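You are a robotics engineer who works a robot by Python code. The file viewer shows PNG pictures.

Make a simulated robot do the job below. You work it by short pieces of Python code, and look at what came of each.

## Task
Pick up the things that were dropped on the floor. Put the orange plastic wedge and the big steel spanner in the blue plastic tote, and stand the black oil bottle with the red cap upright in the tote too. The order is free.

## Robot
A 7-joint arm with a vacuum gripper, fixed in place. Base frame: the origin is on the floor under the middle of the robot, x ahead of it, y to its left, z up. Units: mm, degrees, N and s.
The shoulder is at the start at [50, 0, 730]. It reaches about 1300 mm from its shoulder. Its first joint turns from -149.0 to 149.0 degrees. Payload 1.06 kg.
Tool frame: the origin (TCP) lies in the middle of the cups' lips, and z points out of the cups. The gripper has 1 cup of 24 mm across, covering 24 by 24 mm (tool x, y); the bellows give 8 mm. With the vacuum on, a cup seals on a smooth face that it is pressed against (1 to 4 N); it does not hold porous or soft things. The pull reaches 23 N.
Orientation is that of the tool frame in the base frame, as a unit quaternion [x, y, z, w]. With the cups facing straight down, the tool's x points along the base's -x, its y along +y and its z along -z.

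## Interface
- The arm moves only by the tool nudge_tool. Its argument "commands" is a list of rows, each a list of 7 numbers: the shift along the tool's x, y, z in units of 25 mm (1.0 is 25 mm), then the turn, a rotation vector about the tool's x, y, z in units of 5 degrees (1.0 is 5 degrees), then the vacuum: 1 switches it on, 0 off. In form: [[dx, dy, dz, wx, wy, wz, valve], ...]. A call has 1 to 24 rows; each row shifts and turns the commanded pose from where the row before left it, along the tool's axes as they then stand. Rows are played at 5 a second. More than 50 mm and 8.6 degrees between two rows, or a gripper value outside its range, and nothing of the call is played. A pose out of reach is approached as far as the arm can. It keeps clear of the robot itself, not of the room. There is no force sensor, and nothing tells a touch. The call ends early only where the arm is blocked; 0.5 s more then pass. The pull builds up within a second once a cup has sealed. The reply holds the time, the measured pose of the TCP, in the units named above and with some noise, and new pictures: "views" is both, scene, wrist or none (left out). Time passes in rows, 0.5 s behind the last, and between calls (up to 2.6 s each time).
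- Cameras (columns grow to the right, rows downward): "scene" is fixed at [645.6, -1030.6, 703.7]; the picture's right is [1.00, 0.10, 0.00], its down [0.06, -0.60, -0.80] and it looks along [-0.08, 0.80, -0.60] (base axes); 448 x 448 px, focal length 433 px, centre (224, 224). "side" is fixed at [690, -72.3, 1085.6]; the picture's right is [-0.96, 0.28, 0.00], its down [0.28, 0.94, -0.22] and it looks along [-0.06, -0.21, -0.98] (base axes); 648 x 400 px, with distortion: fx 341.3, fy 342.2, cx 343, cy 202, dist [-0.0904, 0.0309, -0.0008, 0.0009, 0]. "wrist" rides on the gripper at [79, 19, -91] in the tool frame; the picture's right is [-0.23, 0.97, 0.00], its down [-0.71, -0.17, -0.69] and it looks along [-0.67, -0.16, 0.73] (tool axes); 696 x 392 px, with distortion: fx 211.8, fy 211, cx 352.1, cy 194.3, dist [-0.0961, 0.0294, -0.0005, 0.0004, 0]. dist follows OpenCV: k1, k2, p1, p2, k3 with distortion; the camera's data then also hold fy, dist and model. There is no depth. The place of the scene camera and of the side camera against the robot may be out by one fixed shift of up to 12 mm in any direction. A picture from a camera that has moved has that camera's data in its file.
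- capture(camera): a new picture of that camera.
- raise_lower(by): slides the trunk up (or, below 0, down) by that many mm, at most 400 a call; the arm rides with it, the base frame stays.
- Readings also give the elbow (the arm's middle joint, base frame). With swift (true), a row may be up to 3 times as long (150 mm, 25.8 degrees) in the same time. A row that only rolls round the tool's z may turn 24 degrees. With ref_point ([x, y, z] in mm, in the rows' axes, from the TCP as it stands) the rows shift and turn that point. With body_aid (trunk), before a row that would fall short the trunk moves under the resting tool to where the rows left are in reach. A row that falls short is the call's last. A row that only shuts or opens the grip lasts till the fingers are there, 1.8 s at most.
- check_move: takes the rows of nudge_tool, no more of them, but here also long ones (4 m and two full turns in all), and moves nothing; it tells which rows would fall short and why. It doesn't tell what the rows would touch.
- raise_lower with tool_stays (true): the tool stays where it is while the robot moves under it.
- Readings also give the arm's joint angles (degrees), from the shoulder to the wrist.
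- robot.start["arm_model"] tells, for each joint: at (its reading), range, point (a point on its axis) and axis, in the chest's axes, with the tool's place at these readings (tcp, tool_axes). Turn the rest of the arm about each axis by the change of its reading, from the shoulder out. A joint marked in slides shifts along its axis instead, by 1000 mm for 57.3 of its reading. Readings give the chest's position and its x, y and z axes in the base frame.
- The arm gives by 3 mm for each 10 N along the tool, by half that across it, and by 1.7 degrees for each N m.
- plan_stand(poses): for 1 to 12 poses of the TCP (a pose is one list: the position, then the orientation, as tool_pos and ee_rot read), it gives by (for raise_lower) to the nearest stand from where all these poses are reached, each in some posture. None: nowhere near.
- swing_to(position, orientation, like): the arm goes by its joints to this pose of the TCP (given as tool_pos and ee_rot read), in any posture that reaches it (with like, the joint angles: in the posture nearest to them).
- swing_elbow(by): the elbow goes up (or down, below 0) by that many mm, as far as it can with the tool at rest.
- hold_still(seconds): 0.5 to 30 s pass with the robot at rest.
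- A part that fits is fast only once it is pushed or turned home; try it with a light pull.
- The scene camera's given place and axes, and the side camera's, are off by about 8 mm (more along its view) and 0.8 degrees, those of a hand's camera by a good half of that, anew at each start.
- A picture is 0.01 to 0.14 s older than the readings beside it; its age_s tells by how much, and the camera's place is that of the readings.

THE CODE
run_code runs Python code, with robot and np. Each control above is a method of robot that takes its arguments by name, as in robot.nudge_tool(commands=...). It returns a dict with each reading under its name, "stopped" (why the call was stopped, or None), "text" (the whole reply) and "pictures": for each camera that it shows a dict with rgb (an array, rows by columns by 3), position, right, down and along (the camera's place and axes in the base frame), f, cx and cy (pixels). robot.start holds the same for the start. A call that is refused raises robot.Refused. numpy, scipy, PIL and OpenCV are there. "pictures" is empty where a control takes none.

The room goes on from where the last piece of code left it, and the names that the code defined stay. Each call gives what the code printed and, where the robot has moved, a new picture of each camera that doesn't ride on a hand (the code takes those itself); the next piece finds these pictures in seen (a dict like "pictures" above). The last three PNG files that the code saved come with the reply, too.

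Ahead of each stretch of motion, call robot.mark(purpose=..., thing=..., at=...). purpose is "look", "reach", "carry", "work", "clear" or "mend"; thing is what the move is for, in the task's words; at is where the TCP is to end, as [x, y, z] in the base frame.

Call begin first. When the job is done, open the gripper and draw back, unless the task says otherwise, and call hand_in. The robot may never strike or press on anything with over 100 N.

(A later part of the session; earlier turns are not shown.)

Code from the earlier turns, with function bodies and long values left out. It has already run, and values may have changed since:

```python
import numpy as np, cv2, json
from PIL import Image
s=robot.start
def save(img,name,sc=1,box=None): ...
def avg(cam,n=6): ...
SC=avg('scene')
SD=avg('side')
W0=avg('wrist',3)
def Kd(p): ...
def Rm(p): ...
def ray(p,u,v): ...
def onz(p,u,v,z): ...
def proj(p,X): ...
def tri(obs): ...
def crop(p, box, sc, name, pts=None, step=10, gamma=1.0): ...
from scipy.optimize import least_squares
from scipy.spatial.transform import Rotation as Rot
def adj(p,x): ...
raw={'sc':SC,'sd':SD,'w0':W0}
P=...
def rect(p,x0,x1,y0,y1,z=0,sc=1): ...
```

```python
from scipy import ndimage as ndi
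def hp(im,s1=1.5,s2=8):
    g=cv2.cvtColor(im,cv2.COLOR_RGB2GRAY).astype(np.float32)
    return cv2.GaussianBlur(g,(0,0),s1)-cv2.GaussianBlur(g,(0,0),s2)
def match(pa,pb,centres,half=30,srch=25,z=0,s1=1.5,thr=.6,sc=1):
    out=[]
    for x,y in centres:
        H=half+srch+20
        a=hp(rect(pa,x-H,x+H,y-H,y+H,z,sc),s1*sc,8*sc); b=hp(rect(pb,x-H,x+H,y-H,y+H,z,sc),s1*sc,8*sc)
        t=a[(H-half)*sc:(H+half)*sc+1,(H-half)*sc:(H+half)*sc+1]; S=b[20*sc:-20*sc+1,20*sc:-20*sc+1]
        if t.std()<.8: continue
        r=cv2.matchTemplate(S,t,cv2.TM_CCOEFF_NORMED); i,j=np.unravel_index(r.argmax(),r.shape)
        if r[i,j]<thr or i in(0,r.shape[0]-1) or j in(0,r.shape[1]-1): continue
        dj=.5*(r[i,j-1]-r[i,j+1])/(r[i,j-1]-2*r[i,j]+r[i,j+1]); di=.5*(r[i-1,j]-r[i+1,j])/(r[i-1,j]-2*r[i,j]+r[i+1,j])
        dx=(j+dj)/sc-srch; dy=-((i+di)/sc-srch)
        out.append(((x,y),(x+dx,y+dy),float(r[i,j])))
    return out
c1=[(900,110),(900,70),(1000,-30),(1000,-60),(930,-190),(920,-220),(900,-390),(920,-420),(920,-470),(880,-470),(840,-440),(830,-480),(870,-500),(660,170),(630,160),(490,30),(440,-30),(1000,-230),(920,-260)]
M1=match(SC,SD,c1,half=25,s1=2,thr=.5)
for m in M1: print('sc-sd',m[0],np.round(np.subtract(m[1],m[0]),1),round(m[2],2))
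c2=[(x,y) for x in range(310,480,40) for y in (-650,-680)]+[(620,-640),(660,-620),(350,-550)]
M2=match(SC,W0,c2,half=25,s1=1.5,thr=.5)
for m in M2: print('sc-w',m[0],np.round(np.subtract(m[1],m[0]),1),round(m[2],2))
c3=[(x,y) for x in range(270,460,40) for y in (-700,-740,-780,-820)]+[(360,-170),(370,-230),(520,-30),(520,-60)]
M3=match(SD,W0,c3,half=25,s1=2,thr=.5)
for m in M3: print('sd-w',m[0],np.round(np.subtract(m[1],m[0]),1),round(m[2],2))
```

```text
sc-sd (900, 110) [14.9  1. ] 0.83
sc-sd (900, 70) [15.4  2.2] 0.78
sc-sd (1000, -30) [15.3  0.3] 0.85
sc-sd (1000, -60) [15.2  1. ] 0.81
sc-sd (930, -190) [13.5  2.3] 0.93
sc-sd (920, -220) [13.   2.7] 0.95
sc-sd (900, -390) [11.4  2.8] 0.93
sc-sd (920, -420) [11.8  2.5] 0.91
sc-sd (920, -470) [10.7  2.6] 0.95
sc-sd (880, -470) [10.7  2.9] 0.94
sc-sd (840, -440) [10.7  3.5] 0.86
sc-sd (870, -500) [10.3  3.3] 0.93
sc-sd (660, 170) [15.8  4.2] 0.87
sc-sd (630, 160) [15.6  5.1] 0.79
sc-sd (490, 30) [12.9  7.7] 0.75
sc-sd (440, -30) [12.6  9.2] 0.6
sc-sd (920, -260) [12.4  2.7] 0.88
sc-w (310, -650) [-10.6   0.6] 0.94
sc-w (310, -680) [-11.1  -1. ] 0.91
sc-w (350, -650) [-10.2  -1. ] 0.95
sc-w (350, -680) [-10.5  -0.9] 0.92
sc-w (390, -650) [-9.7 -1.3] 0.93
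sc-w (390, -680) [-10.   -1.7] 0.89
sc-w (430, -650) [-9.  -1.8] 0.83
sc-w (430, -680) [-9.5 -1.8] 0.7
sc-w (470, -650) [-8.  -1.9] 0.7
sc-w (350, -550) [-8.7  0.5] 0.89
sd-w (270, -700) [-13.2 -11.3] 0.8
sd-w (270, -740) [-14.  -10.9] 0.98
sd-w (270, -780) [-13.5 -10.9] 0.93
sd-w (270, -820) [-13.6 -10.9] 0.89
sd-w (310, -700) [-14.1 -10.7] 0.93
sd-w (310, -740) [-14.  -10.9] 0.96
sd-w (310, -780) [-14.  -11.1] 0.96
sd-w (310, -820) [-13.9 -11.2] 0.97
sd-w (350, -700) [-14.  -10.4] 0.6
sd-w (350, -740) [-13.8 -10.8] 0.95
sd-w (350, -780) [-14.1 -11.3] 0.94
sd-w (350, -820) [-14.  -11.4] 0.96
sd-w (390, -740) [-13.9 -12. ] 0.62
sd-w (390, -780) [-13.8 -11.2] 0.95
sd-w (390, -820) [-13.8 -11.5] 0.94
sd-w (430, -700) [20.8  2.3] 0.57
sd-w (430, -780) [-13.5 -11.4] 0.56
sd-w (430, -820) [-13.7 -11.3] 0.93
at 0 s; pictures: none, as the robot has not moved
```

```python
FL=[]
def addfloor(M,na,nb,pa,pb,thr=.75,z=0.5):
    for a,b,c in M:
        if c>=thr: FL.append((na,proj(pa,[*a,0])[0],nb,proj(pb,[*b,0])[0]))
addfloor(M1,'sc','sd',SC,SD);addfloor(M2,'sc','w0',SC,W0);addfloor(M3,'sd','w0',SD,W0)
P.pop('w3')
def cams(x,raw):
    out={}; wn=[k for k in raw if k[0]=='w']
    out['sc']=adj(raw['sc'],x[:6]); out['sd']=adj(raw['sd'],x[6:12])
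    for i,k in enumerate(wn): out[k]=adj(raw[k],x[12:18]+x[18+6*i:24+6*i])
    return out
def onz_many(p,uv,z):
    K,d=Kd(p); x=cv2.undistortPointsIter(np.array(uv,float).reshape(-1,1,2),K,d,None,None,(3,50,1e-9))[:,0]
    r=np.c_[x,np.ones(len(x))]@Rm(p); o=p['position']; return o+r*((z-o[2])/r[:,2])[:,None]
def solve():
    wn=[k for k in raw if k[0]=='w']
    sig=np.r_[[8,8,10,.6,.6,.6]*2,[4,4,6,.5,.5,.5],[.4,.4,.4,.07,.07,.07]*len(wn)]
    groups={}
    for a,ua,b,ub in FL: groups.setdefault((a,b),[]).append((ua,ub))
    def res(x):
        C=cams(x,raw); r=[x/sig]
        for (a,b),L in groups.items():
            L=np.array(L); X=onz_many(C[a],L[:,0],0.5); r.append(((proj(C[b],X)-L[:,1])/.4).ravel()*min(1,np.sqrt(25/len(L))))
        for k,(o,f) in P.items():
            X=np.array(f,float) if f is not None else tri([(C[c],*uv) for c,uv in o.items()])[0]
            for c,uv in o.items(): r.append((proj(C[c],X)[0]-uv)/(.5 if f is not None else .8))
        # cup's apparent size in the wrist picture
        d=(np.array(s['tool_pos'])-C['w0']['position'])@C['w0']['along']; r.append([(d-114)/4])
        return np.concatenate(r)
    o=least_squares(res,np.zeros(len(sig)),loss='soft_l1',x_scale=sig)
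    cov=np.linalg.inv(o.jac.T@o.jac)
    print('cost',o.cost,'n',len(o.fun)); print(o.x[:18].reshape(3,6).round(2)); print('sd',np.sqrt(np.diag(cov))[:18].reshape(3,6).round(2))
    return o.x,cams(o.x,raw)
XC,C=solve()
for k,(o,f) in P.items():
    if len(o)>1:
        X,e=tri([(C[c],*uv) for c,uv in o.items()]); print(k,X.round(1),e)
```

```text
cost 20.757122591058888 n 169
[[ -0.91 -10.54  -9.44   0.4   -0.27  -0.47]
 [  8.37  -1.47  -3.06  -0.25   0.13   0.1 ]
 [  3.27   4.88   2.12  -0.07  -0.15  -0.06]]
sd [[3.02 1.57 3.32 0.06 0.27 0.2 ]
 [4.28 3.3  4.22 0.15 0.18 0.32]
 [0.72 0.68 1.44 0.24 0.26 0.26]]
tcp [ 339.3 -598.1  293.3] [0.3, 0.4, 0.3]
A [ 323.9 -500.5  175.6] [2.4, 0.8, 2.9]
B [ 578.2 -220.5  177.2] [0.5, 1.7, 2.0]
C [ 784.5 -410.9  178.7] [1.3, 0.1, 1.3]
D [ 528.6 -690.8  178.6] [2.8, 2.2, 1.0]
m1 [ 498.8 -388.5    2.8] [1.1, 1.1, 0.8]
m2 [ 567.2 -276.     4. ] [0.6, 0.4, 0.3]
fB [ 577.8 -234.9    9.4] [1.0, 1.0]
cap [770.5 101.1 226.3] [0.5, 0.5]
ring [ 840.7 -194.3   14.3] [0.0, 0.0]
w1 [ 888.8 -352.3   19.7] [0.6, 0.6]
w2 [ 909.7 -333.2   18.9] [0.7, 0.7]
stop [203.9  49.7 258.7] [0.8, 0.8]
led [203.2 -48.1 252.4] [0.4, 0.4]
at 0 s; pictures: none, as the robot has not moved
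```

```python
def rimg(p,x0,x1,y0,y1,z,sc,step=20,gamma=1,pts=None):
    im=rect(p,x0,x1,y0,y1,z,sc)
    if gamma!=1: im=(255*(im/255.)**gamma).astype(np.uint8)
    im=im.copy()
    for x in range((int(x0)//step+1)*step,int(x1),step):
        u=int((x-x0)*sc); cv2.line(im,(u,0),(u,8),(0,255,0),1); cv2.putText(im,str(x),(u-12,20),0,0.4,(0,255,0),1)
    for y in range((int(y0)//step+1)*step,int(y1),step):
        v=int((y1-y)*sc); cv2.line(im,(0,v),(8,v),(0,255,0),1); cv2.putText(im,str(y),(10,v+4),0,0.4,(0,255,0),1)
    if pts is not None:
        for q in pts: cv2.circle(im,(int((q[0]-x0)*sc),int((y1-q[1])*sc)),2,(255,0,255),-1)
    return im
Image.fromarray(np.hstack([rimg(C[c],780,940,-380,-220,19,4) for c in('sc','sd')])).save('a.png')
Image.fromarray(np.hstack([rimg(C[c],800,1020,-230,70,8,3) for c in('sc','sd')])).save('b.png')
crop(SC,(250,0,448,160),5,'c.png',gamma=.7)
for n,uv in dict(m1=(272.5,125),m2=(358,162),m3=(447,212)).items(): print(n,onz(C['sc'],*uv,0).round())
print('pole base',onz(C['sd'],174,225,20).round())
for z in (200,400,600): print(z,onz(C['sd'],0,168,z).round())
print('leg',onz(C['sd'],97,230,0).round(),onz(C['sd'],115,148,0).round())
```

```text
m1 [692. 555.   0.]
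m2 [977. 285.   0.]
m3 [1182.   14.    0.]
pole base [1163. -384.   20.]
200 [1566. -643.  200.]
400 [1367. -515.  400.]
600 [1168. -386.  600.]
leg [1436. -447.    0.] [1336. -721.    0.]
at 0 s; pictures: a.png, b.png, c.png
```

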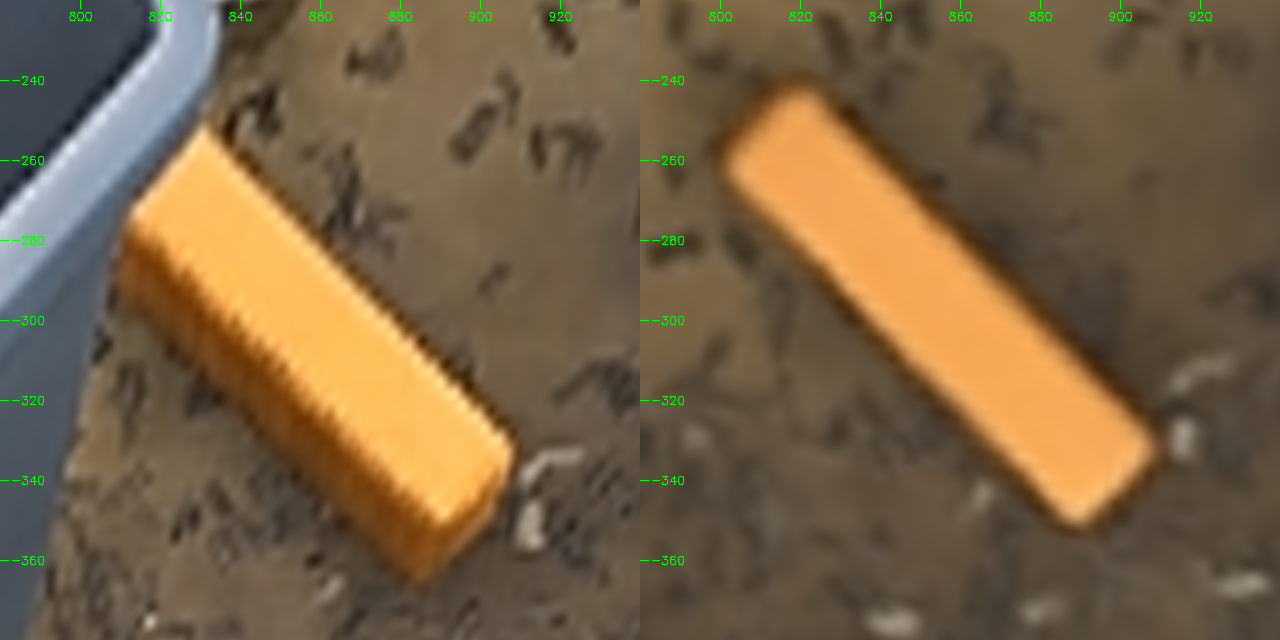

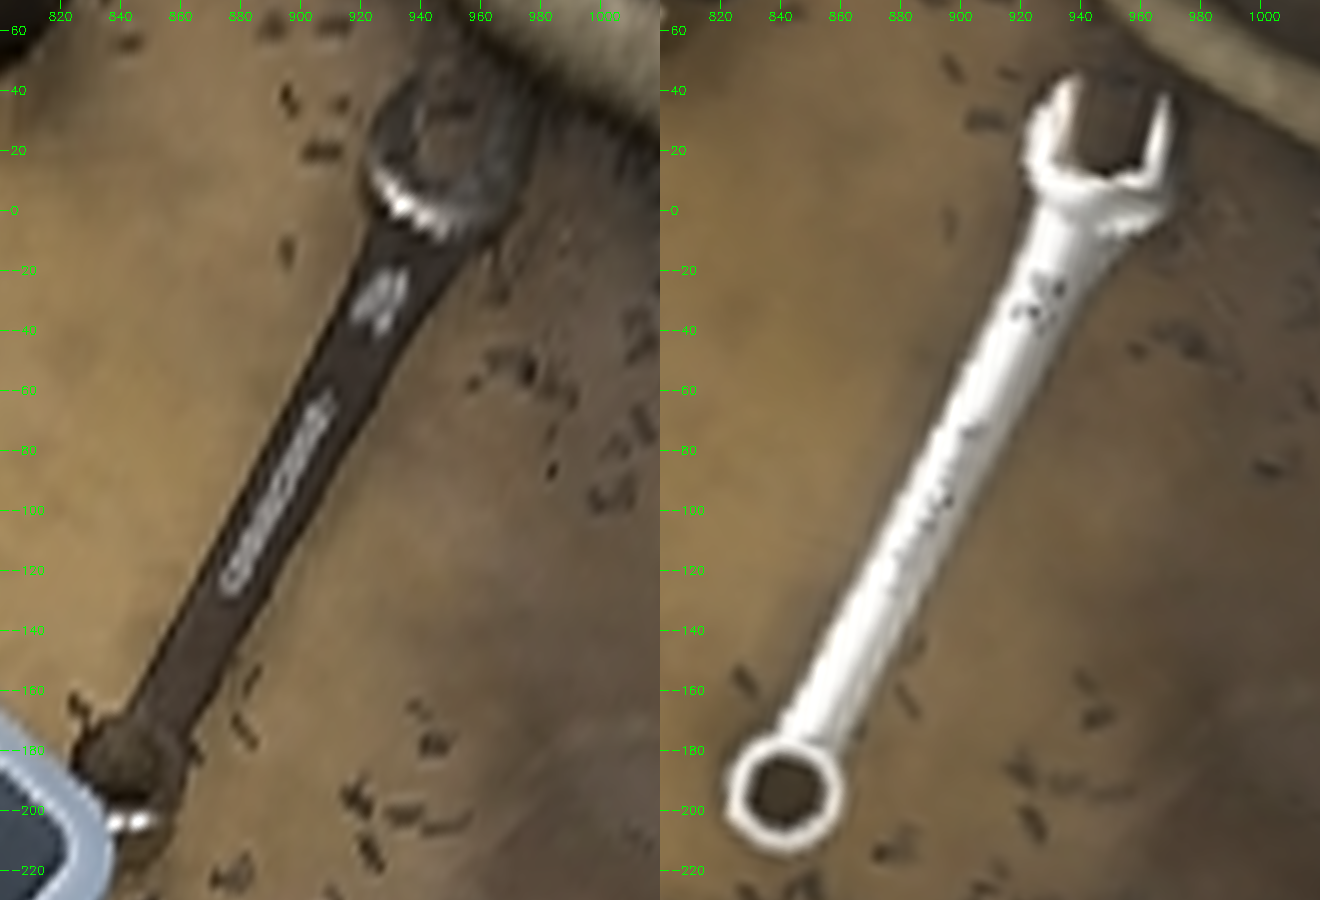

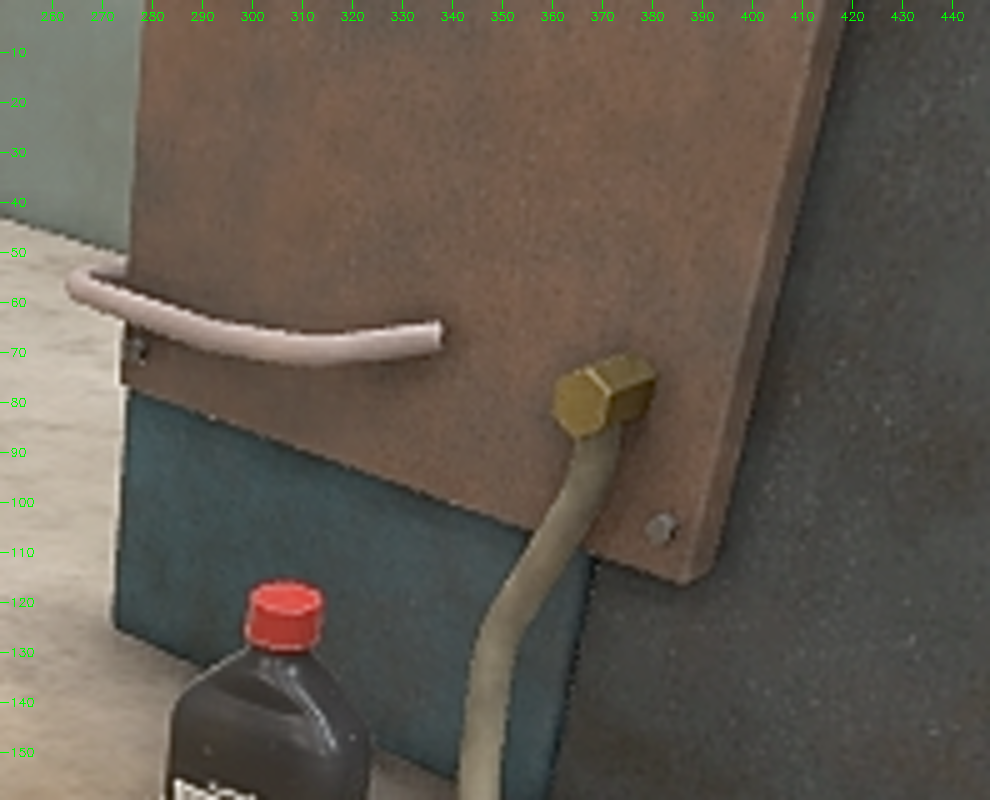

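```python
from scipy.interpolate import PchipInterpolator, CubicSpline
R0=Rot.from_quat([0,1,0,0])
def Ryaw(psi): return Rot.from_euler('z',psi,degrees=True)*R0
cmd={'p':np.array(s['tool_pos'],float),'psi':0.0}
def rows_from(ps,psis,valve,start=None):
    st=start or cmd; p=st['p'].copy(); R=Ryaw(st['psi']); rows=[]
    for i,(q,a) in enumerate(zip(ps,psis)):
        R2=Ryaw(a); d=R.inv().apply(np.asarray(q)-p)/25; w=np.degrees((R.inv()*R2).as_rotvec())/5
        v=valve[i] if hasattr(valve,'__len__') else valve
        rows.append([*map(float,d),*map(float,w),int(v)]); p=np.array(q,float); R=R2
    return rows
def plan(way,vmax=46,acc=14,rmax=8.0,start=None,vend=0,dec=None):
    """way: [x,y,z,psi] control points; corners are rounded (quadratic B-spline). vmax, acc in mm per row"""
    st=start or cmd; dec=dec or acc
    W=np.array([[*st['p'],st['psi']]]+[list(w) for w in way],float)
    if len(W)==2: D=np.linspace(W[0],W[1],400)
    else:
        D=[];t=np.linspace(0,1,200,endpoint=False)[:,None]
        for i in range(1,len(W)-1):
            a=W[0] if i==1 else (W[i-1]+W[i])/2; b=W[-1] if i==len(W)-2 else (W[i]+W[i+1])/2
            D.append((1-t)**2*a+2*t*(1-t)*W[i]+t*t*b)
        D=np.vstack(D+[W[-1:]])
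    dd=np.diff(D,axis=0); ds=np.maximum(np.linalg.norm(dd[:,:3],axis=1),np.abs(dd[:,3])*vmax/rmax)+1e-9
    S=np.r_[0,np.cumsum(ds)]; sm=(S[1:]+S[:-1])/2
    v=np.minimum(vmax,np.minimum(np.sqrt(2*acc*sm),np.sqrt(2*dec*(S[-1]-sm)+vend**2)))
    T=np.r_[0,np.cumsum(ds/v)]; n=int(np.ceil(T[-1])); tt=np.linspace(0,T[-1],n+1)[1:]
    Q=np.stack([np.interp(tt,T,D[:,k]) for k in range(4)],1); return Q
LOG=[]
def go(Q,valve,views=None):
    Q=np.atleast_2d(np.array(Q,float))
    for i in range(0,len(Q),24):
        q=Q[i:i+24]; vv=valve[i:i+24] if hasattr(valve,'__len__') else valve
        rows=rows_from(q[:,:3],q[:,3],vv)
        kw={'views':views} if views and i+24>=len(Q) else {}
        r=robot.nudge_tool(commands=rows,**kw)
        cmd['p']=q[-1,:3].copy(); cmd['psi']=float(q[-1,3]); LOG.append(r)
        print(r['text']); 
        if r['stopped']: print('STOPPED',r['stopped']); break
    return r
TC=np.array([553.8,-455.7]); a_=np.radians(47.7); U=np.array([np.cos(a_),np.sin(a_)]); V=np.array([U[1],-U[0]])
def tote(u,v): return TC+u*U+v*V
def uv(p): d=np.asarray(p)[...,:2]-TC; return np.stack([d@U,d@V],-1)
Q1=plan([[690,-392,293,0],[854.5,-296,270,0],[854.5,-296,80,0]])
print(len(Q1)); print(np.c_[Q1,uv(Q1)].round())
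print(robot.check_move(commands=rows_from(Q1[:,:3],Q1[:,3],0))['text'])
poses=[[854.5,-296,15,*Ryaw(0).as_quat()],[*tote(-70,-55),22,*Ryaw(-90).as_quat()],[897,-82,4,*Ryaw(-103).as_quat()],[*tote(0,45),10,*Ryaw(-118).as_quat()],[770,101,222,*Ryaw(-110).as_quat()],[770,101,470,*Ryaw(-110).as_quat()],[*tote(95,-50),470,*Ryaw(-110).as_quat()],[*tote(95,-50),226,*Ryaw(-110).as_quat()]]
print(robot.plan_stand(poses=[list(map(float,p)) for p in poses])['text'])
```

```text
20
[[ 348. -593.  293.    0. -240.  -60.]
 [ 367. -582.  293.    0. -219.  -53.]
 [ 397. -564.  293.    0. -185.  -43.]
 [ 435. -542.  293.    0. -144.  -30.]
 [ 473. -519.  293.    0. -102.  -17.]
 [ 511. -497.  292.    0.  -60.   -4.]
 [ 549. -475.  292.    0.  -18.    9.]
 [ 587. -453.  291.    0.   24.   22.]
 [ 624. -431.  290.    0.   66.   35.]
 [ 662. -408.  289.    0.  108.   48.]
 [ 700. -386.  287.    0.  150.   61.]
 [ 738. -364.  285.    0.  192.   75.]
 [ 776. -342.  281.    0.  234.   88.]
 [ 810. -322.  263.    0.  271.  100.]
 [ 833. -309.  228.    0.  297.  107.]
 [ 845. -301.  187.    0.  310.  112.]
 [ 852. -298.  144.    0.  317.  114.]
 [ 854. -296.  110.    0.  320.  115.]
 [ 854. -296.   89.    0.  320.  115.]
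 [ 854. -296.   80.    0.  320.  115.]]
every row is in reach
by: -200.0
at 0 s; pictures: scene, side
```

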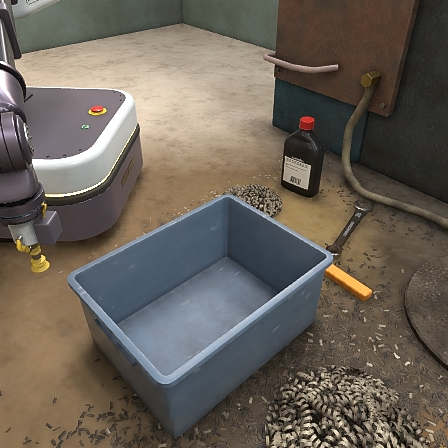

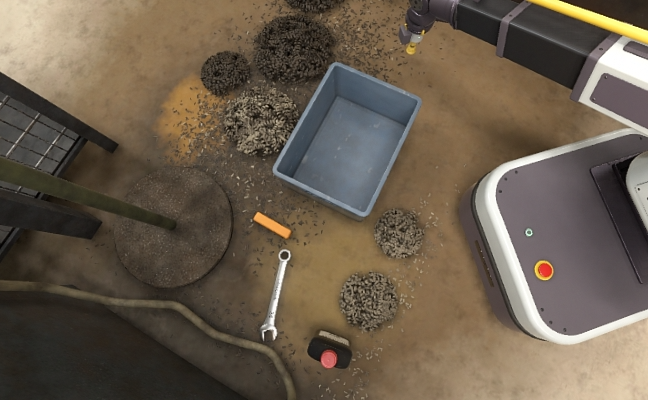

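```python
for p in poses:
    print(np.round(p[:3]), robot.plan_stand(poses=[list(map(float,p))])['text'])
way=np.array([[854.5,-296,280,0],[854.5,-296,15,0],[854.5,-296,280,0],[*tote(-70,-55),280,-90],[*tote(-70,-55),20,-90],[*tote(-70,-55),280,-90],[897,-82,280,-103],[897,-82,2,-103],[897,-82,280,-103],[*tote(0,45),280,-118],[*tote(0,45),8,-118],[*tote(0,45),300,-118],[770,101,300,-110],[770,101,222,-110]])
print(robot.check_move(commands=rows_from(way[:10,:3],way[:10,3],0))['text'])
way2=np.array([[*tote(0,45),280,-118],[*tote(0,45),8,-118],[*tote(0,45),300,-118],[770,101,300,-110],[770,101,222,-110],[770,101,470,-110],[*tote(95,-50),470,-110],[*tote(95,-50),222,-110]])
print(robot.check_move(commands=rows_from(way2[:,:3],way2[:,3],0))['text'])
```

```text
[ 854. -296.   15.] by: -200.0
[ 466. -470.   22.] by: 0.0
[897 -82   4] by: -200.0
[ 587. -486.   10.] by: -100.0
[770 101 222] by: 0.0
[770 101 470] by: 0.0
[ 581. -352.  470.] by: 0.0
[ 581. -352.  226.] by: 0.0
every row is in reach
every row is in reach
at 0 s; pictures: scene, side
```

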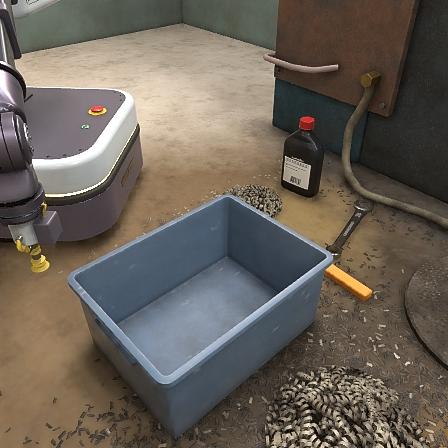

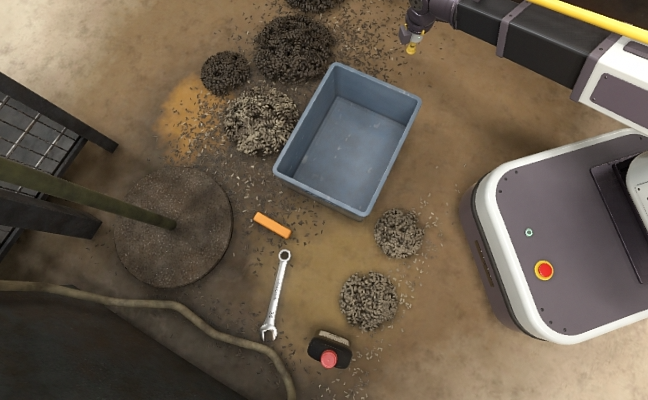

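```python
robot.mark(purpose='reach',thing='orange plastic wedge',at=[854.5,-296,16])
r=go(Q1,0)
W1=avg('wrist',3); SC1=avg('scene',3); SD1=avg('side',3)
r1=robot.capture(camera='wrist'); print(r1['text'], W1['position'])
def wc(p): return adj(p,XC[12:18])
save(W1['rgb'],'a.png',2)
Image.fromarray(np.hstack([rimg(p,780,940,-380,-220,19,4,pts=[cmd['p']]) for p in(wc(W1),C['sd'])])).save('b.png')
```

```text
clock: 4.5
tool_pos: [854.5, -295.9, 79.8]
ee_rot: [0.0, 1.0, 0.0, 0.0]
joint angles: [20.2, 61.9, 15.3, 12.9, 0.0, -61.9, -20.2]
elbow: [771.1, -267.3, 317.5]
joints allow a turn about the tool's z of: [190.0, -150.0]
trunk travel left (down, up): [-225.0, 485.0]
chest position: [-0.6, 0.6, 730.1]
chest axes: [[1.0, 0.0, 0.0], [0.0, 1.0, 0.0], [0.0, 0.0, 1.0]]
taken [ 777.  -277.6  169.9]
at 5 s; pictures: scene, side, a.png, b.png
```

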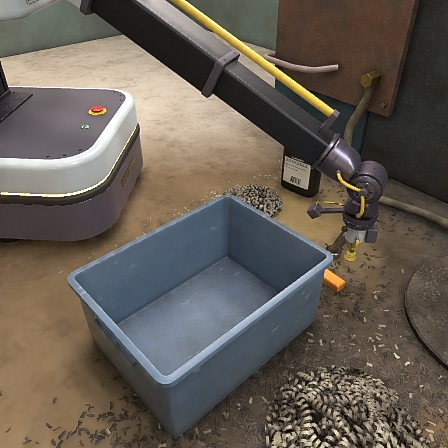

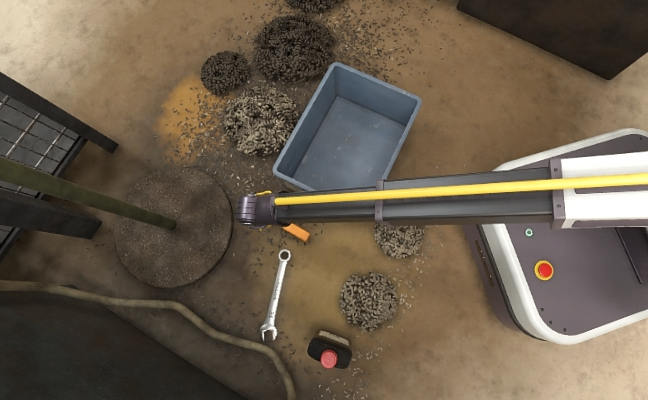

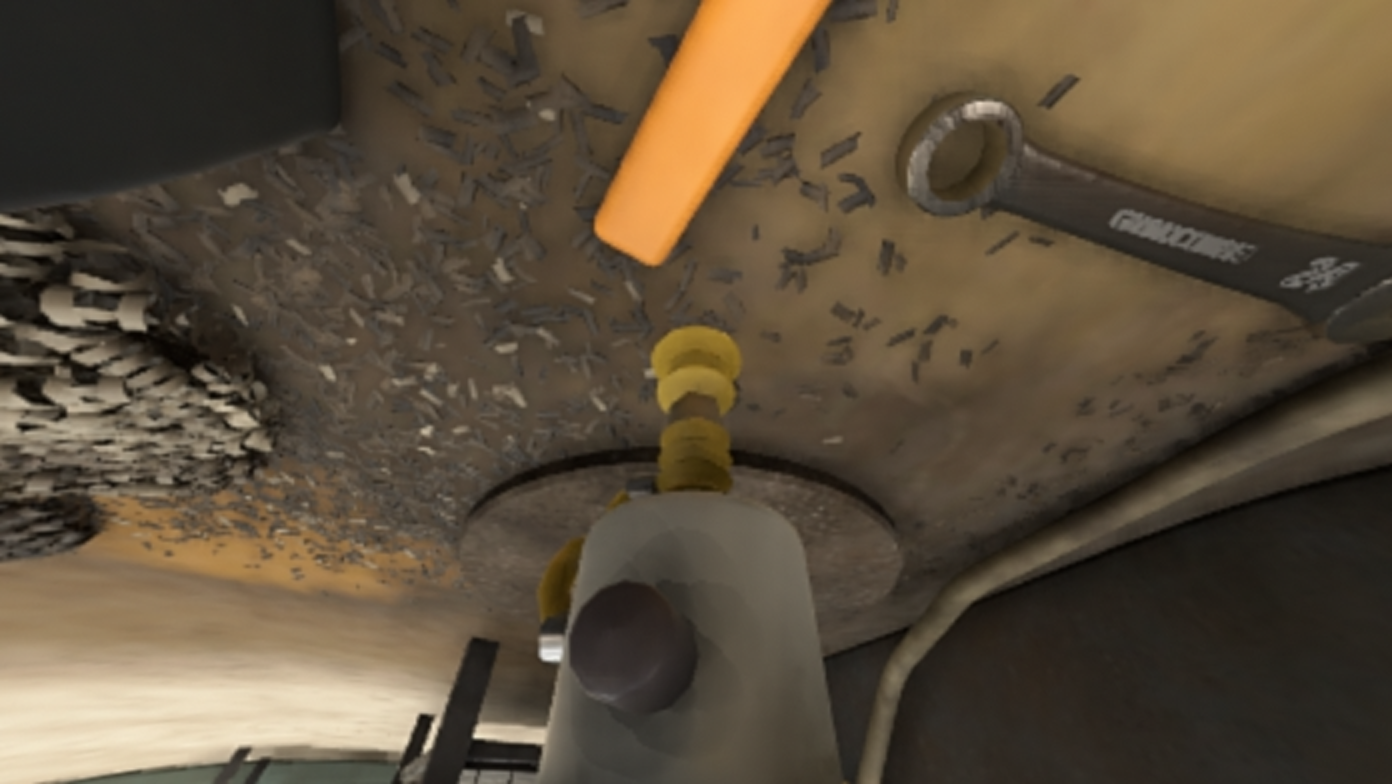

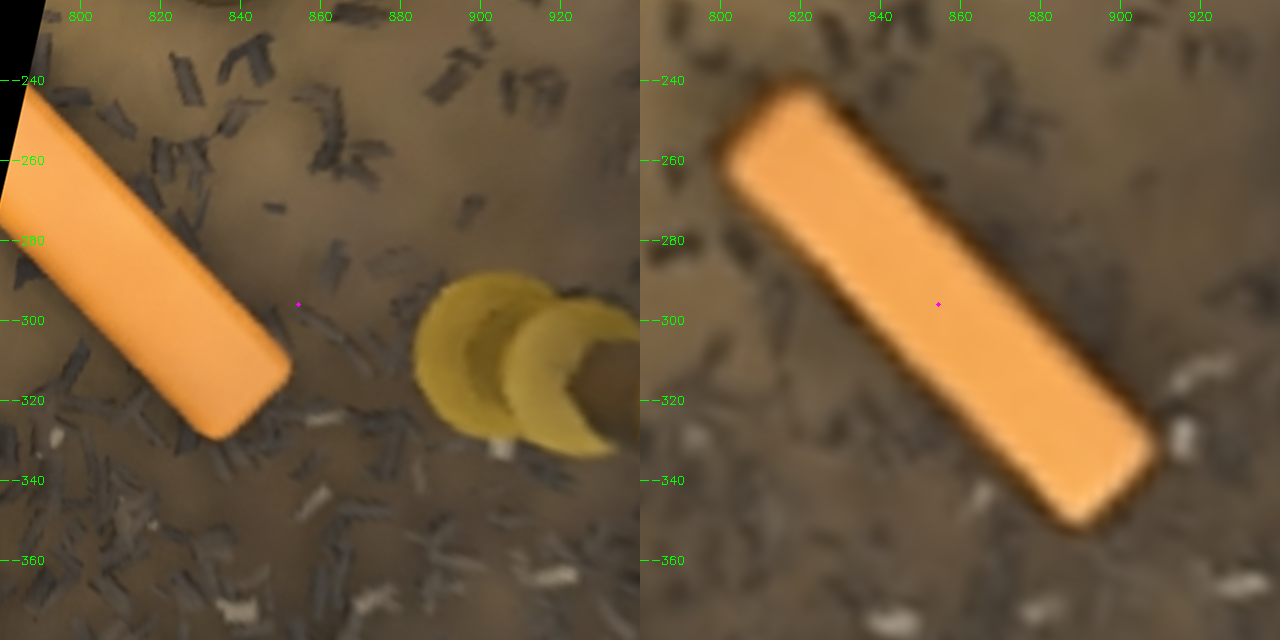

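```python
def fx(p,name): return adj(p,XC[:6] if name=='sc' else XC[6:12])
Image.fromarray(np.hstack([rimg(p,700,900,-370,-170,19,3,pts=[cmd['p']]) for p in(wc(W1),fx(SD1,'sd'),fx(SC1,'sc'))])).save('a.png')
d1=np.abs(SC1['rgb'].astype(int)-SC['rgb']).max(2); d2=np.abs(SD1['rgb'].astype(int)-SD['rgb']).max(2)
Image.fromarray(np.hstack([np.clip(d1*4,0,255)[:400],np.clip(d2*4,0,255)]).astype(np.uint8)).save('b.png')
crop(SC1,(280,130,420,310),6,'c.png',gamma=.7)
```

```text
at 5 s; pictures: a.png, b.png, c.png
```

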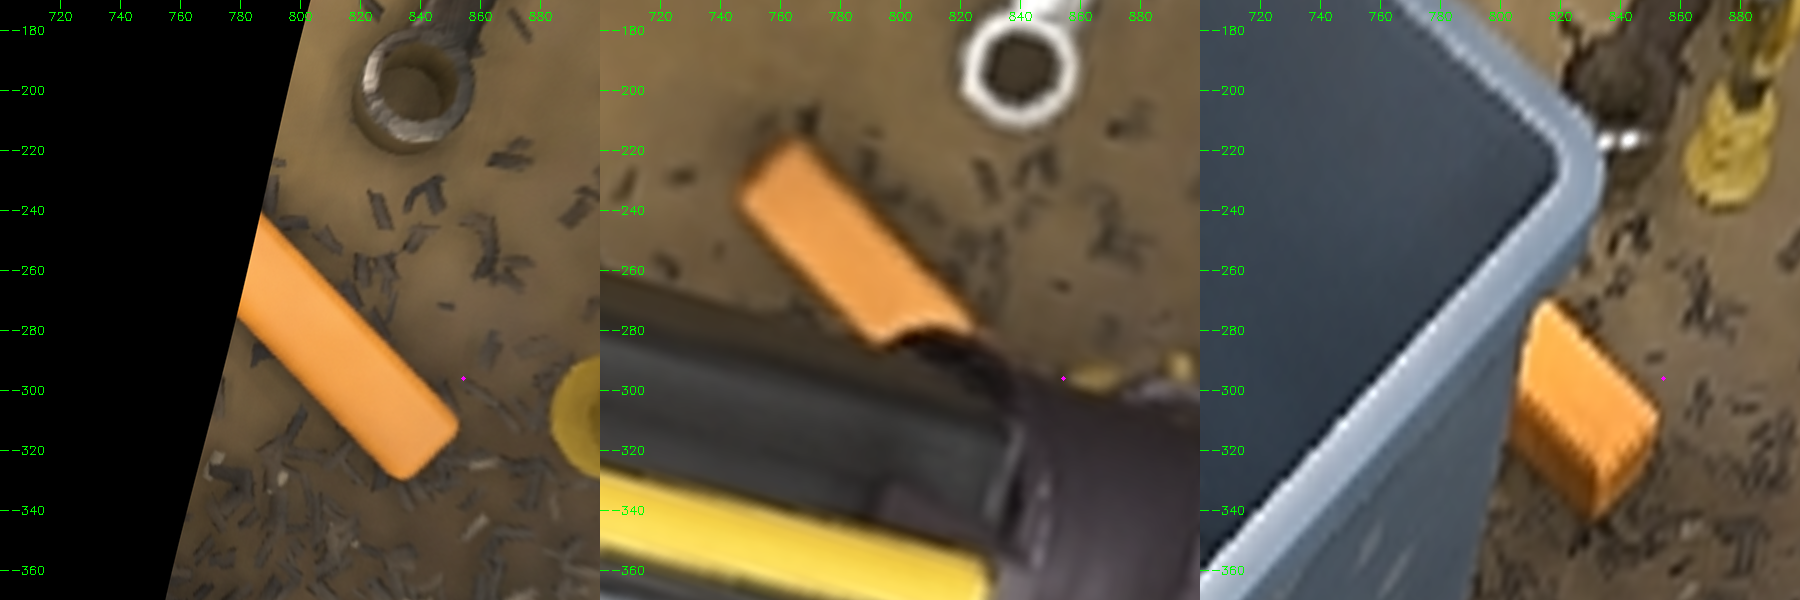

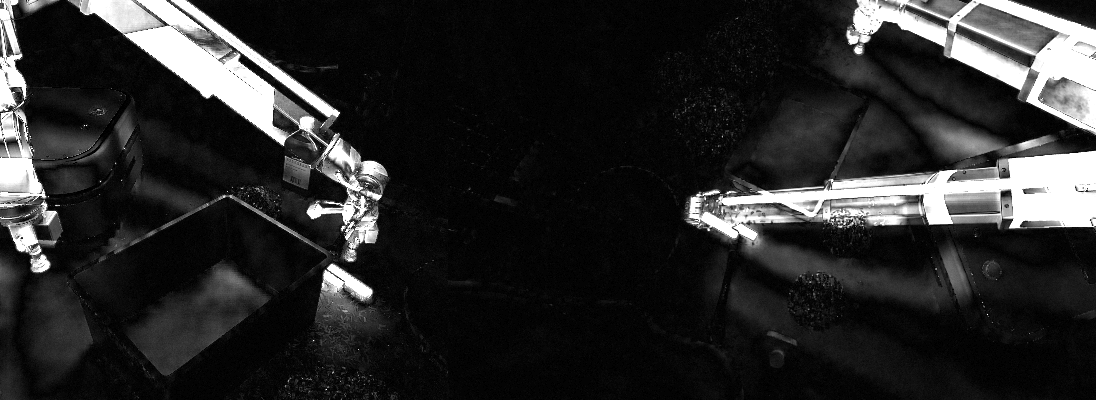

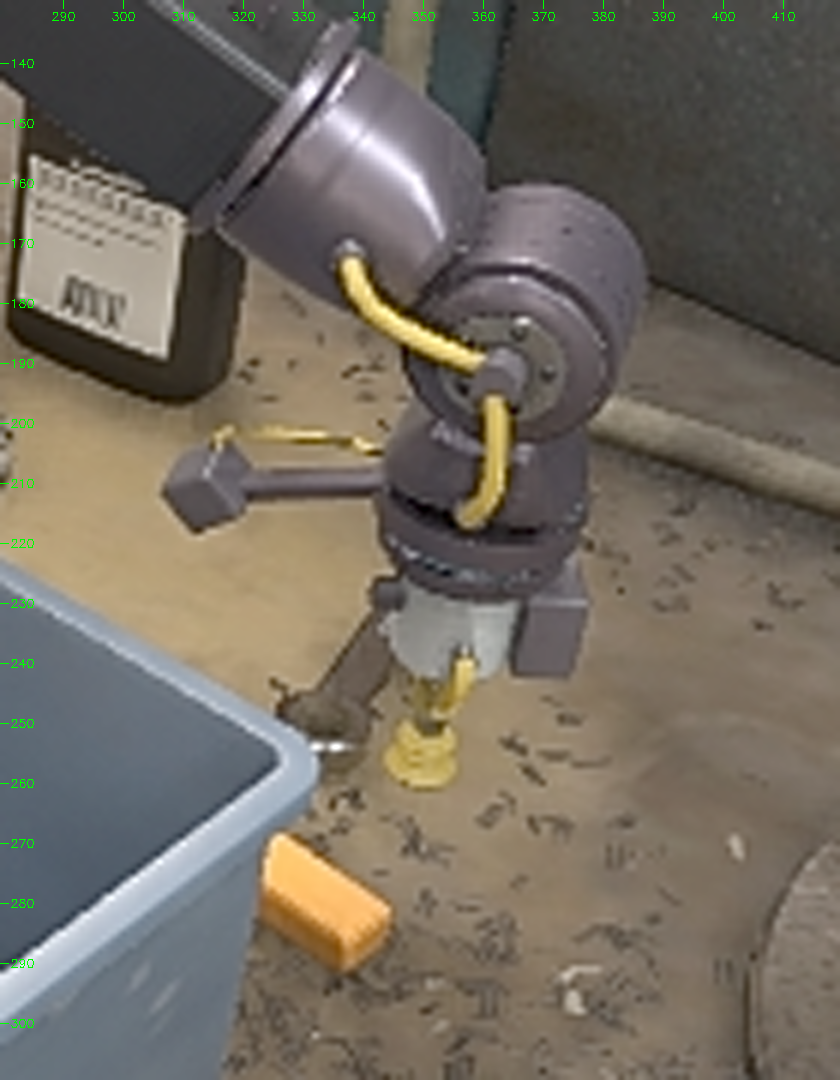

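```python
raw['w1']=W1
cs=[(900,-390),(920,-420),(900,-450),(880,-470),(850,-440),(860,-400),(930,-190),(920,-220),(950,-200),(900,-260),(930,-390),(880,-360)]
def addfloor2(M,na,nb,pa,pb,thr=.75):
    for a,b,c in M:
        print(na,nb,a,np.round(np.subtract(b,a),1),round(c,2))
        if c>=thr and np.linalg.norm(np.subtract(b,a))<8: FL.append((na,proj(pa,[*a,0.5])[0],nb,proj(pb,[*b,0.5])[0]))
addfloor2(match(C['sc'],wc(W1),cs,half=20,srch=10,z=.5,s1=2),'sc','w1',C['sc'],wc(W1))
addfloor2(match(C['sd'],wc(W1),cs,half=20,srch=10,z=.5,s1=2.5),'sd','w1',C['sd'],wc(W1))
P['tcp1']=({'sc':(349.6,256.3),'w1':(348,180)},[854.5,-296,79.9])
print(proj(C['sc'],[854.5,-296,79.9]))
XC,C=solve()
Image.fromarray(np.hstack([rimg(p,730,880,-350,-200,19,4,step=10,pts=[(799,-273)]) for p in(C['w1'],fx(SD1,'sd'),fx(SC1,'sc'))])).save('a.png')
Image.fromarray(np.hstack([rimg(p,800,1020,-230,70,10,3) for p in(C['w1'],C['sd'])])).save('b.png')
```

```text
sc w1 (900, -390) [ 0.7 -4.3] 0.93
sc w1 (920, -420) [ 1.2 -4.4] 0.93
sc w1 (900, -450) [ 0.8 -4.6] 0.91
sc w1 (880, -470) [ 0.5 -5. ] 0.92
sc w1 (850, -440) [ 0.1 -4.8] 0.87
sc w1 (860, -400) [ 0.3 -3.9] 0.87
sc w1 (930, -190) [ 0.8 -1.8] 0.95
sc w1 (920, -220) [ 0.8 -2.1] 0.97
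sc w1 (950, -200) [ 0.7 -1.4] 0.93
sc w1 (930, -390) [ 0.9 -3.4] 0.88
sc w1 (880, -360) [ 0.  -3.9] 0.73
sd w1 (900, -390) [ 0.7 -4.3] 0.97
sd w1 (920, -420) [ 0.6 -4.1] 0.97
sd w1 (900, -450) [ 0.7 -4.4] 0.95
sd w1 (880, -470) [ 0.6 -4.7] 0.93
sd w1 (850, -440) [-0.1 -4.4] 0.89
sd w1 (860, -400) [ 0.2 -3.6] 0.95
sd w1 (930, -190) [ 0.6 -2.2] 0.95
sd w1 (920, -220) [ 0.9 -2.2] 0.97
sd w1 (950, -200) [ 0.7 -2.4] 0.94
sd w1 (900, -260) [ 0.9 -2. ] 0.95
sd w1 (930, -390) [ 1.  -3.3] 0.94
[[349.28141488 257.24583768]]
cost 29.23798786261724 n 221
[[-4.7  -8.63 -7.66  0.38 -0.53 -0.64]
 [ 4.38 -5.08  0.44 -0.15 -0.01 -0.18]
 [ 2.93  4.93  4.15 -0.26 -0.05 -0.34]]
sd [[1.71 0.89 1.01 0.05 0.1  0.06]
 [2.79 2.48 1.3  0.13 0.15 0.07]
 [0.53 0.5  0.57 0.15 0.12 0.11]]
at 5 s; pictures: a.png, b.png
```

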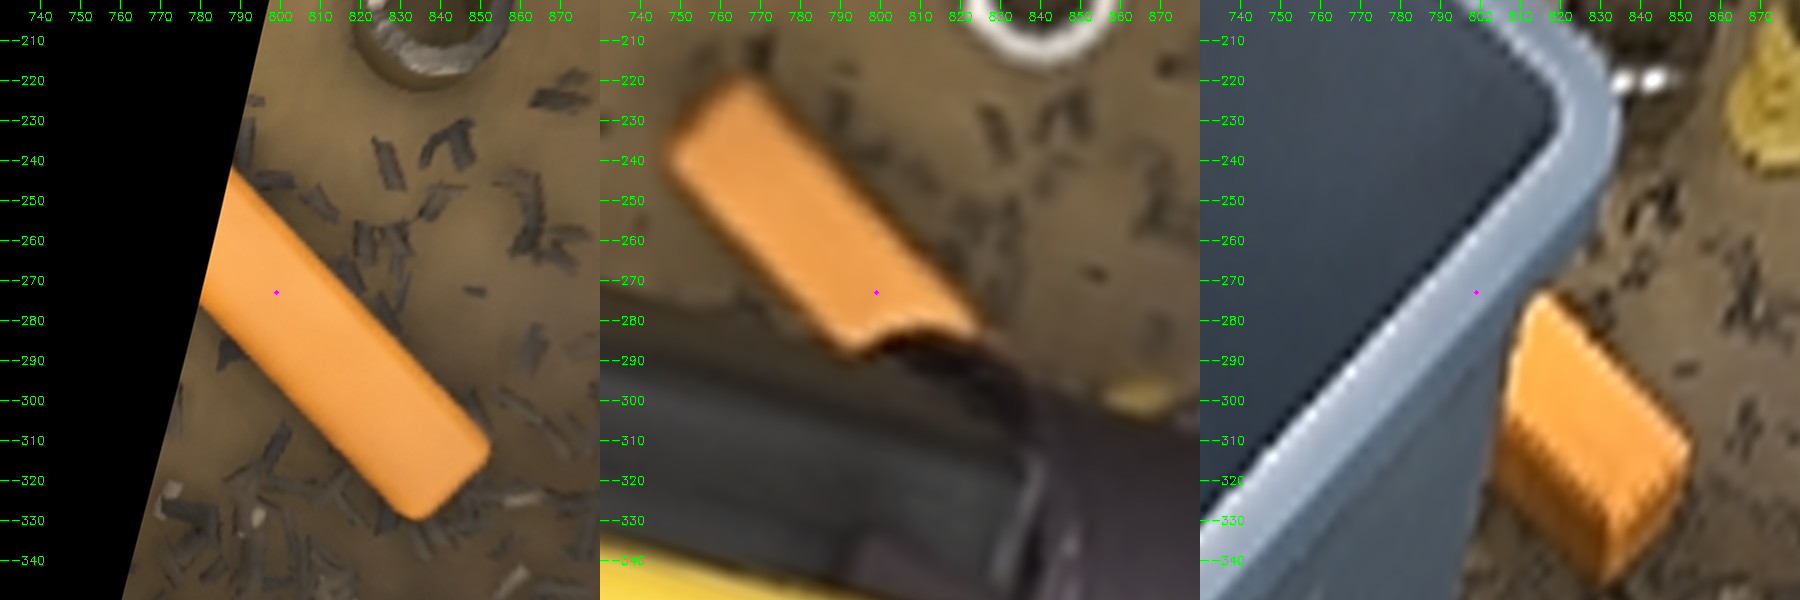

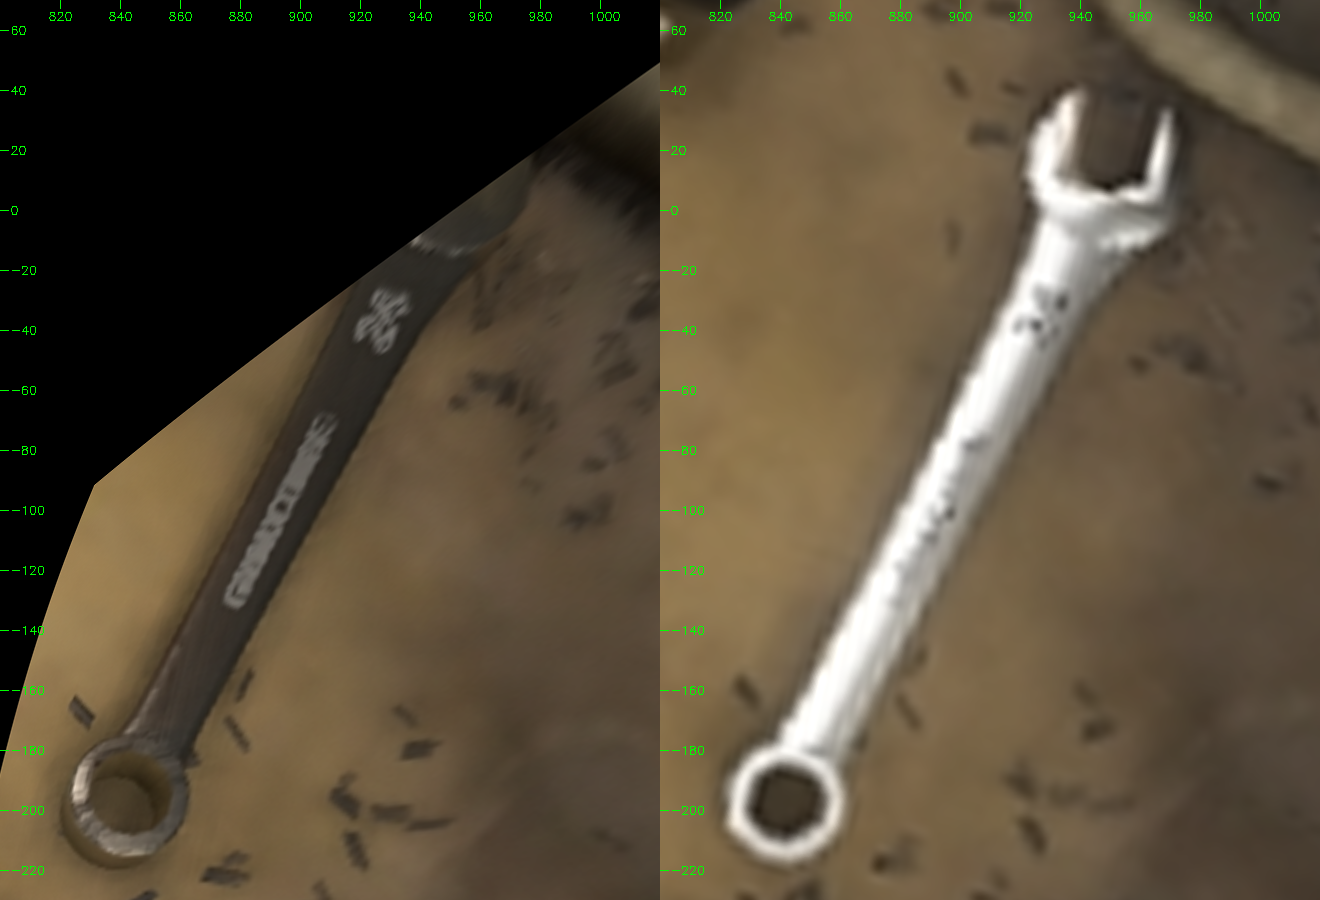

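```python
wx,wy=799.6,-275.0
robot.mark(purpose='reach',thing='orange plastic wedge',at=[wx,wy,14.5])
Q=plan([[wx,wy,66,-25],[wx,wy,14.5,-25]],vmax=30,acc=10,dec=4)
print(Q.round(1))
vv=[0]*len(Q); vv[-1]=1
r=go(np.vstack([Q,Q[-1:]]),vv+[1])
W2=avg('wrist',3); save(W2['rgb'],'a.png',2)
```

```text
[[ 850.9 -294.6   79.    -1.6]
 [ 841.9 -291.2   76.    -5.7]
 [ 828.3 -286.    69.4  -11.9]
 [ 815.8 -281.2   59.4  -17.6]
 [ 806.3 -277.6   45.9  -22. ]
 [ 801.7 -275.8   33.1  -24.1]
 [ 800.  -275.2   23.2  -24.8]
 [ 799.6 -275.    17.   -25. ]
 [ 799.6 -275.    14.5  -25. ]]
clock: 6.6
tool_pos: [799.2, -276.1, 17.0]
ee_rot: [0.217, 0.976, -0.002, 0.002]
joint angles: [20.2, 56.9, 14.7, 12.4, -0.1, -56.7, 4.9]
elbow: [720.6, -248.3, 260.6]
joints allow a turn about the tool's z of: [160.0, -170.0]
trunk travel left (down, up): [-225.0, 485.0]
chest position: [-0.9, 0.7, 730.3]
chest axes: [[1.0, -0.0002, 0.0004], [0.0002, 1.0, -0.0002], [-0.0004, 0.0002, 1.0]]
at 7 s; pictures: scene, side, a.png
```

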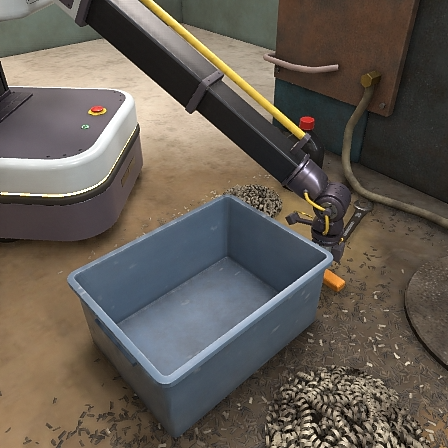

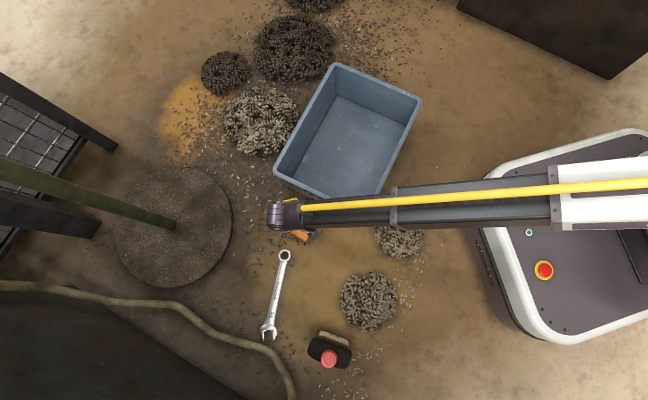

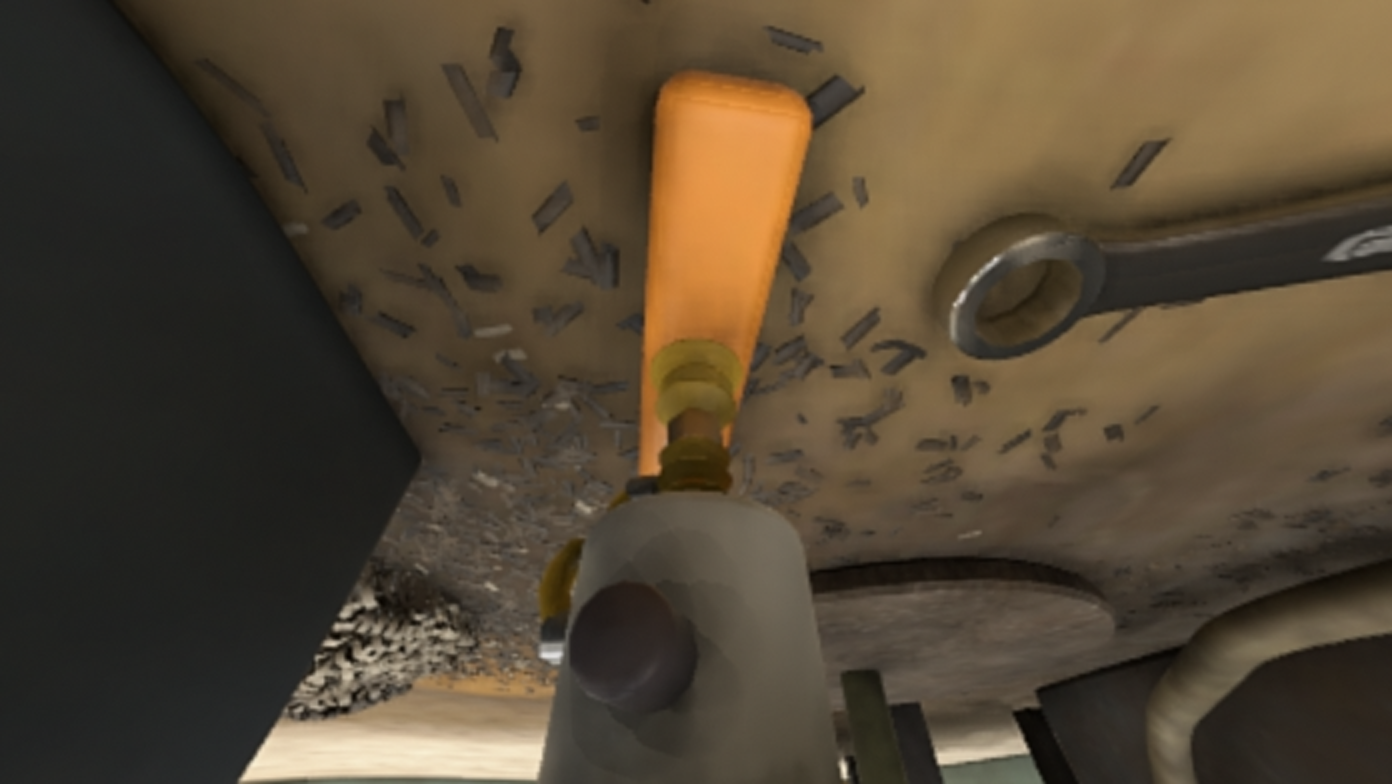

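```python
for k in 'ABCD':
    X,e=tri([(C[c],*q) for c,q in P[k][0].items()]); print(k,X.round(1),uv(X).round(1))
for k in ('m1','m2','cap'):
    X,e=tri([(C[c],*q) for c,q in P[k][0].items()]); print(k,X.round(1),e)
def tote_dist(X):
    q=np.abs(uv(X)); z=X[...,2]
    def sdbox(q,h):
        d=q-h; return np.linalg.norm(np.maximum(d,0),axis=-1)+np.minimum(d.max(-1),0)
    dh=np.maximum(np.maximum(sdbox(q,np.array([200,150])),-sdbox(q,np.array([180,130]))),0)
    return np.hypot(dh,np.maximum(z-180,0))
def circ(r,z,c=(0,0),n=16): t=np.linspace(0,2*np.pi,n,endpoint=False); return np.c_[c[0]+r*np.cos(t),c[1]+r*np.sin(t),np.full(n,z)]
TOOLPTS=np.vstack([circ(13,0),circ(25,-45),circ(22,-55,(-40,0)),circ(42,-100),circ(45,-140),circ(62,-160),circ(62,-193),circ(22,-80,(88,21)),circ(22,-125,(88,21))])
def held_from(ptsw,pose): return Ryaw(pose[3]).inv().apply(ptsw-np.array(pose[:3]))
def clear(Q,held=None):
    Qs=np.vstack([[*cmd['p'],cmd['psi']],Q]); t=np.linspace(0,len(Qs)-1,4*len(Qs)); D=np.stack([np.interp(t,np.arange(len(Qs)),Qs[:,k]) for k in range(4)],1)
    a=[tote_dist(Ryaw(q[3]).apply(TOOLPTS)+q[:3]).min() for q in D]; print('tool-tote',round(min(a)),D[np.argmin(a)].round())
    if held is not None:
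        a=[tote_dist(Ryaw(q[3]).apply(held)+q[:3]).min() for q in D]; print('held-tote',round(min(a)),D[np.argmin(a)].round())
def boxpts(c,ang,L,Wd,z):
    d=np.array([np.cos(np.radians(ang)),np.sin(np.radians(ang))]); n=np.array([-d[1],d[0]])
    return np.array([[*(np.array(c)+a*d+b*n),z] for a in np.linspace(-L/2,L/2,9) for b in(-Wd/2,0,Wd/2)])
HW=held_from(boxpts((wx,wy),-46.3,128,30,0),[wx,wy,17,-25])
pw=tote(-70,-55)
Q2=plan([[wx,wy,140,-25],[wx,wy,275,-45],[*pw,275,-111],[*pw,21,-111]],vmax=47,acc=12,dec=7)
print(len(Q2)); print(np.c_[Q2,uv(Q2)].round()); clear(Q2,HW)
```

```text
A [ 324.6 -500.8  175.3] [-187.6 -139.2]
B [ 579.4 -223.   176.8] [ 189.4 -137.7]
C [ 784.  -413.7  177.7] [186. 142.]
D [ 527.4 -691.2  177.7] [-192.  139.]
m1 [ 499.3 -389.6    2.7] [1.1, 1.1, 0.9]
m2 [ 568.1 -277.8    4. ] [0.6, 0.4, 0.2]
cap [772.9  96.8 225.9] [0.7, 0.7]
23
[[ 800. -275.   22.  -25.  299.   60.]
 [ 800. -275.   40.  -25.  299.   60.]
 [ 800. -275.   70.  -26.  299.   60.]
 [ 800. -275.  110.  -27.  299.   60.]
 [ 800. -275.  155.  -29.  299.   60.]
 [ 800. -275.  201.  -34.  299.   60.]
 [ 789. -281.  237.  -41.  287.   57.]
 [ 764. -296.  256.  -49.  260.   48.]
 [ 733. -314.  266.  -57.  225.   37.]
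 [ 698. -335.  272.  -65.  187.   25.]
 [ 661. -356.  274.  -72.  146.   12.]
 [ 623. -379.  275.  -80.  103.   -1.]
 [ 584. -401.  269.  -88.   60.  -14.]
 [ 548. -423.  252.  -95.   20.  -27.]
 [ 517. -441.  224. -101.  -14.  -37.]
 [ 494. -454.  187. -105.  -39.  -45.]
 [ 480. -462.  147. -108.  -54.  -50.]
 [ 472. -467.  111. -110.  -63.  -53.]
 [ 469. -469.   80. -110.  -67.  -54.]
 [ 467. -470.   56. -111.  -69.  -55.]
 [ 466. -470.   38. -111.  -70.  -55.]
 [ 466. -470.   26. -111.  -70.  -55.]
 [ 466. -470.   21. -111.  -70.  -55.]]
tool-tote 13 [ 466. -470.   21. -111.]
held-tote 46 [ 466. -470.   21. -111.]
at 7 s; pictures: none, as the robot has not moved
```

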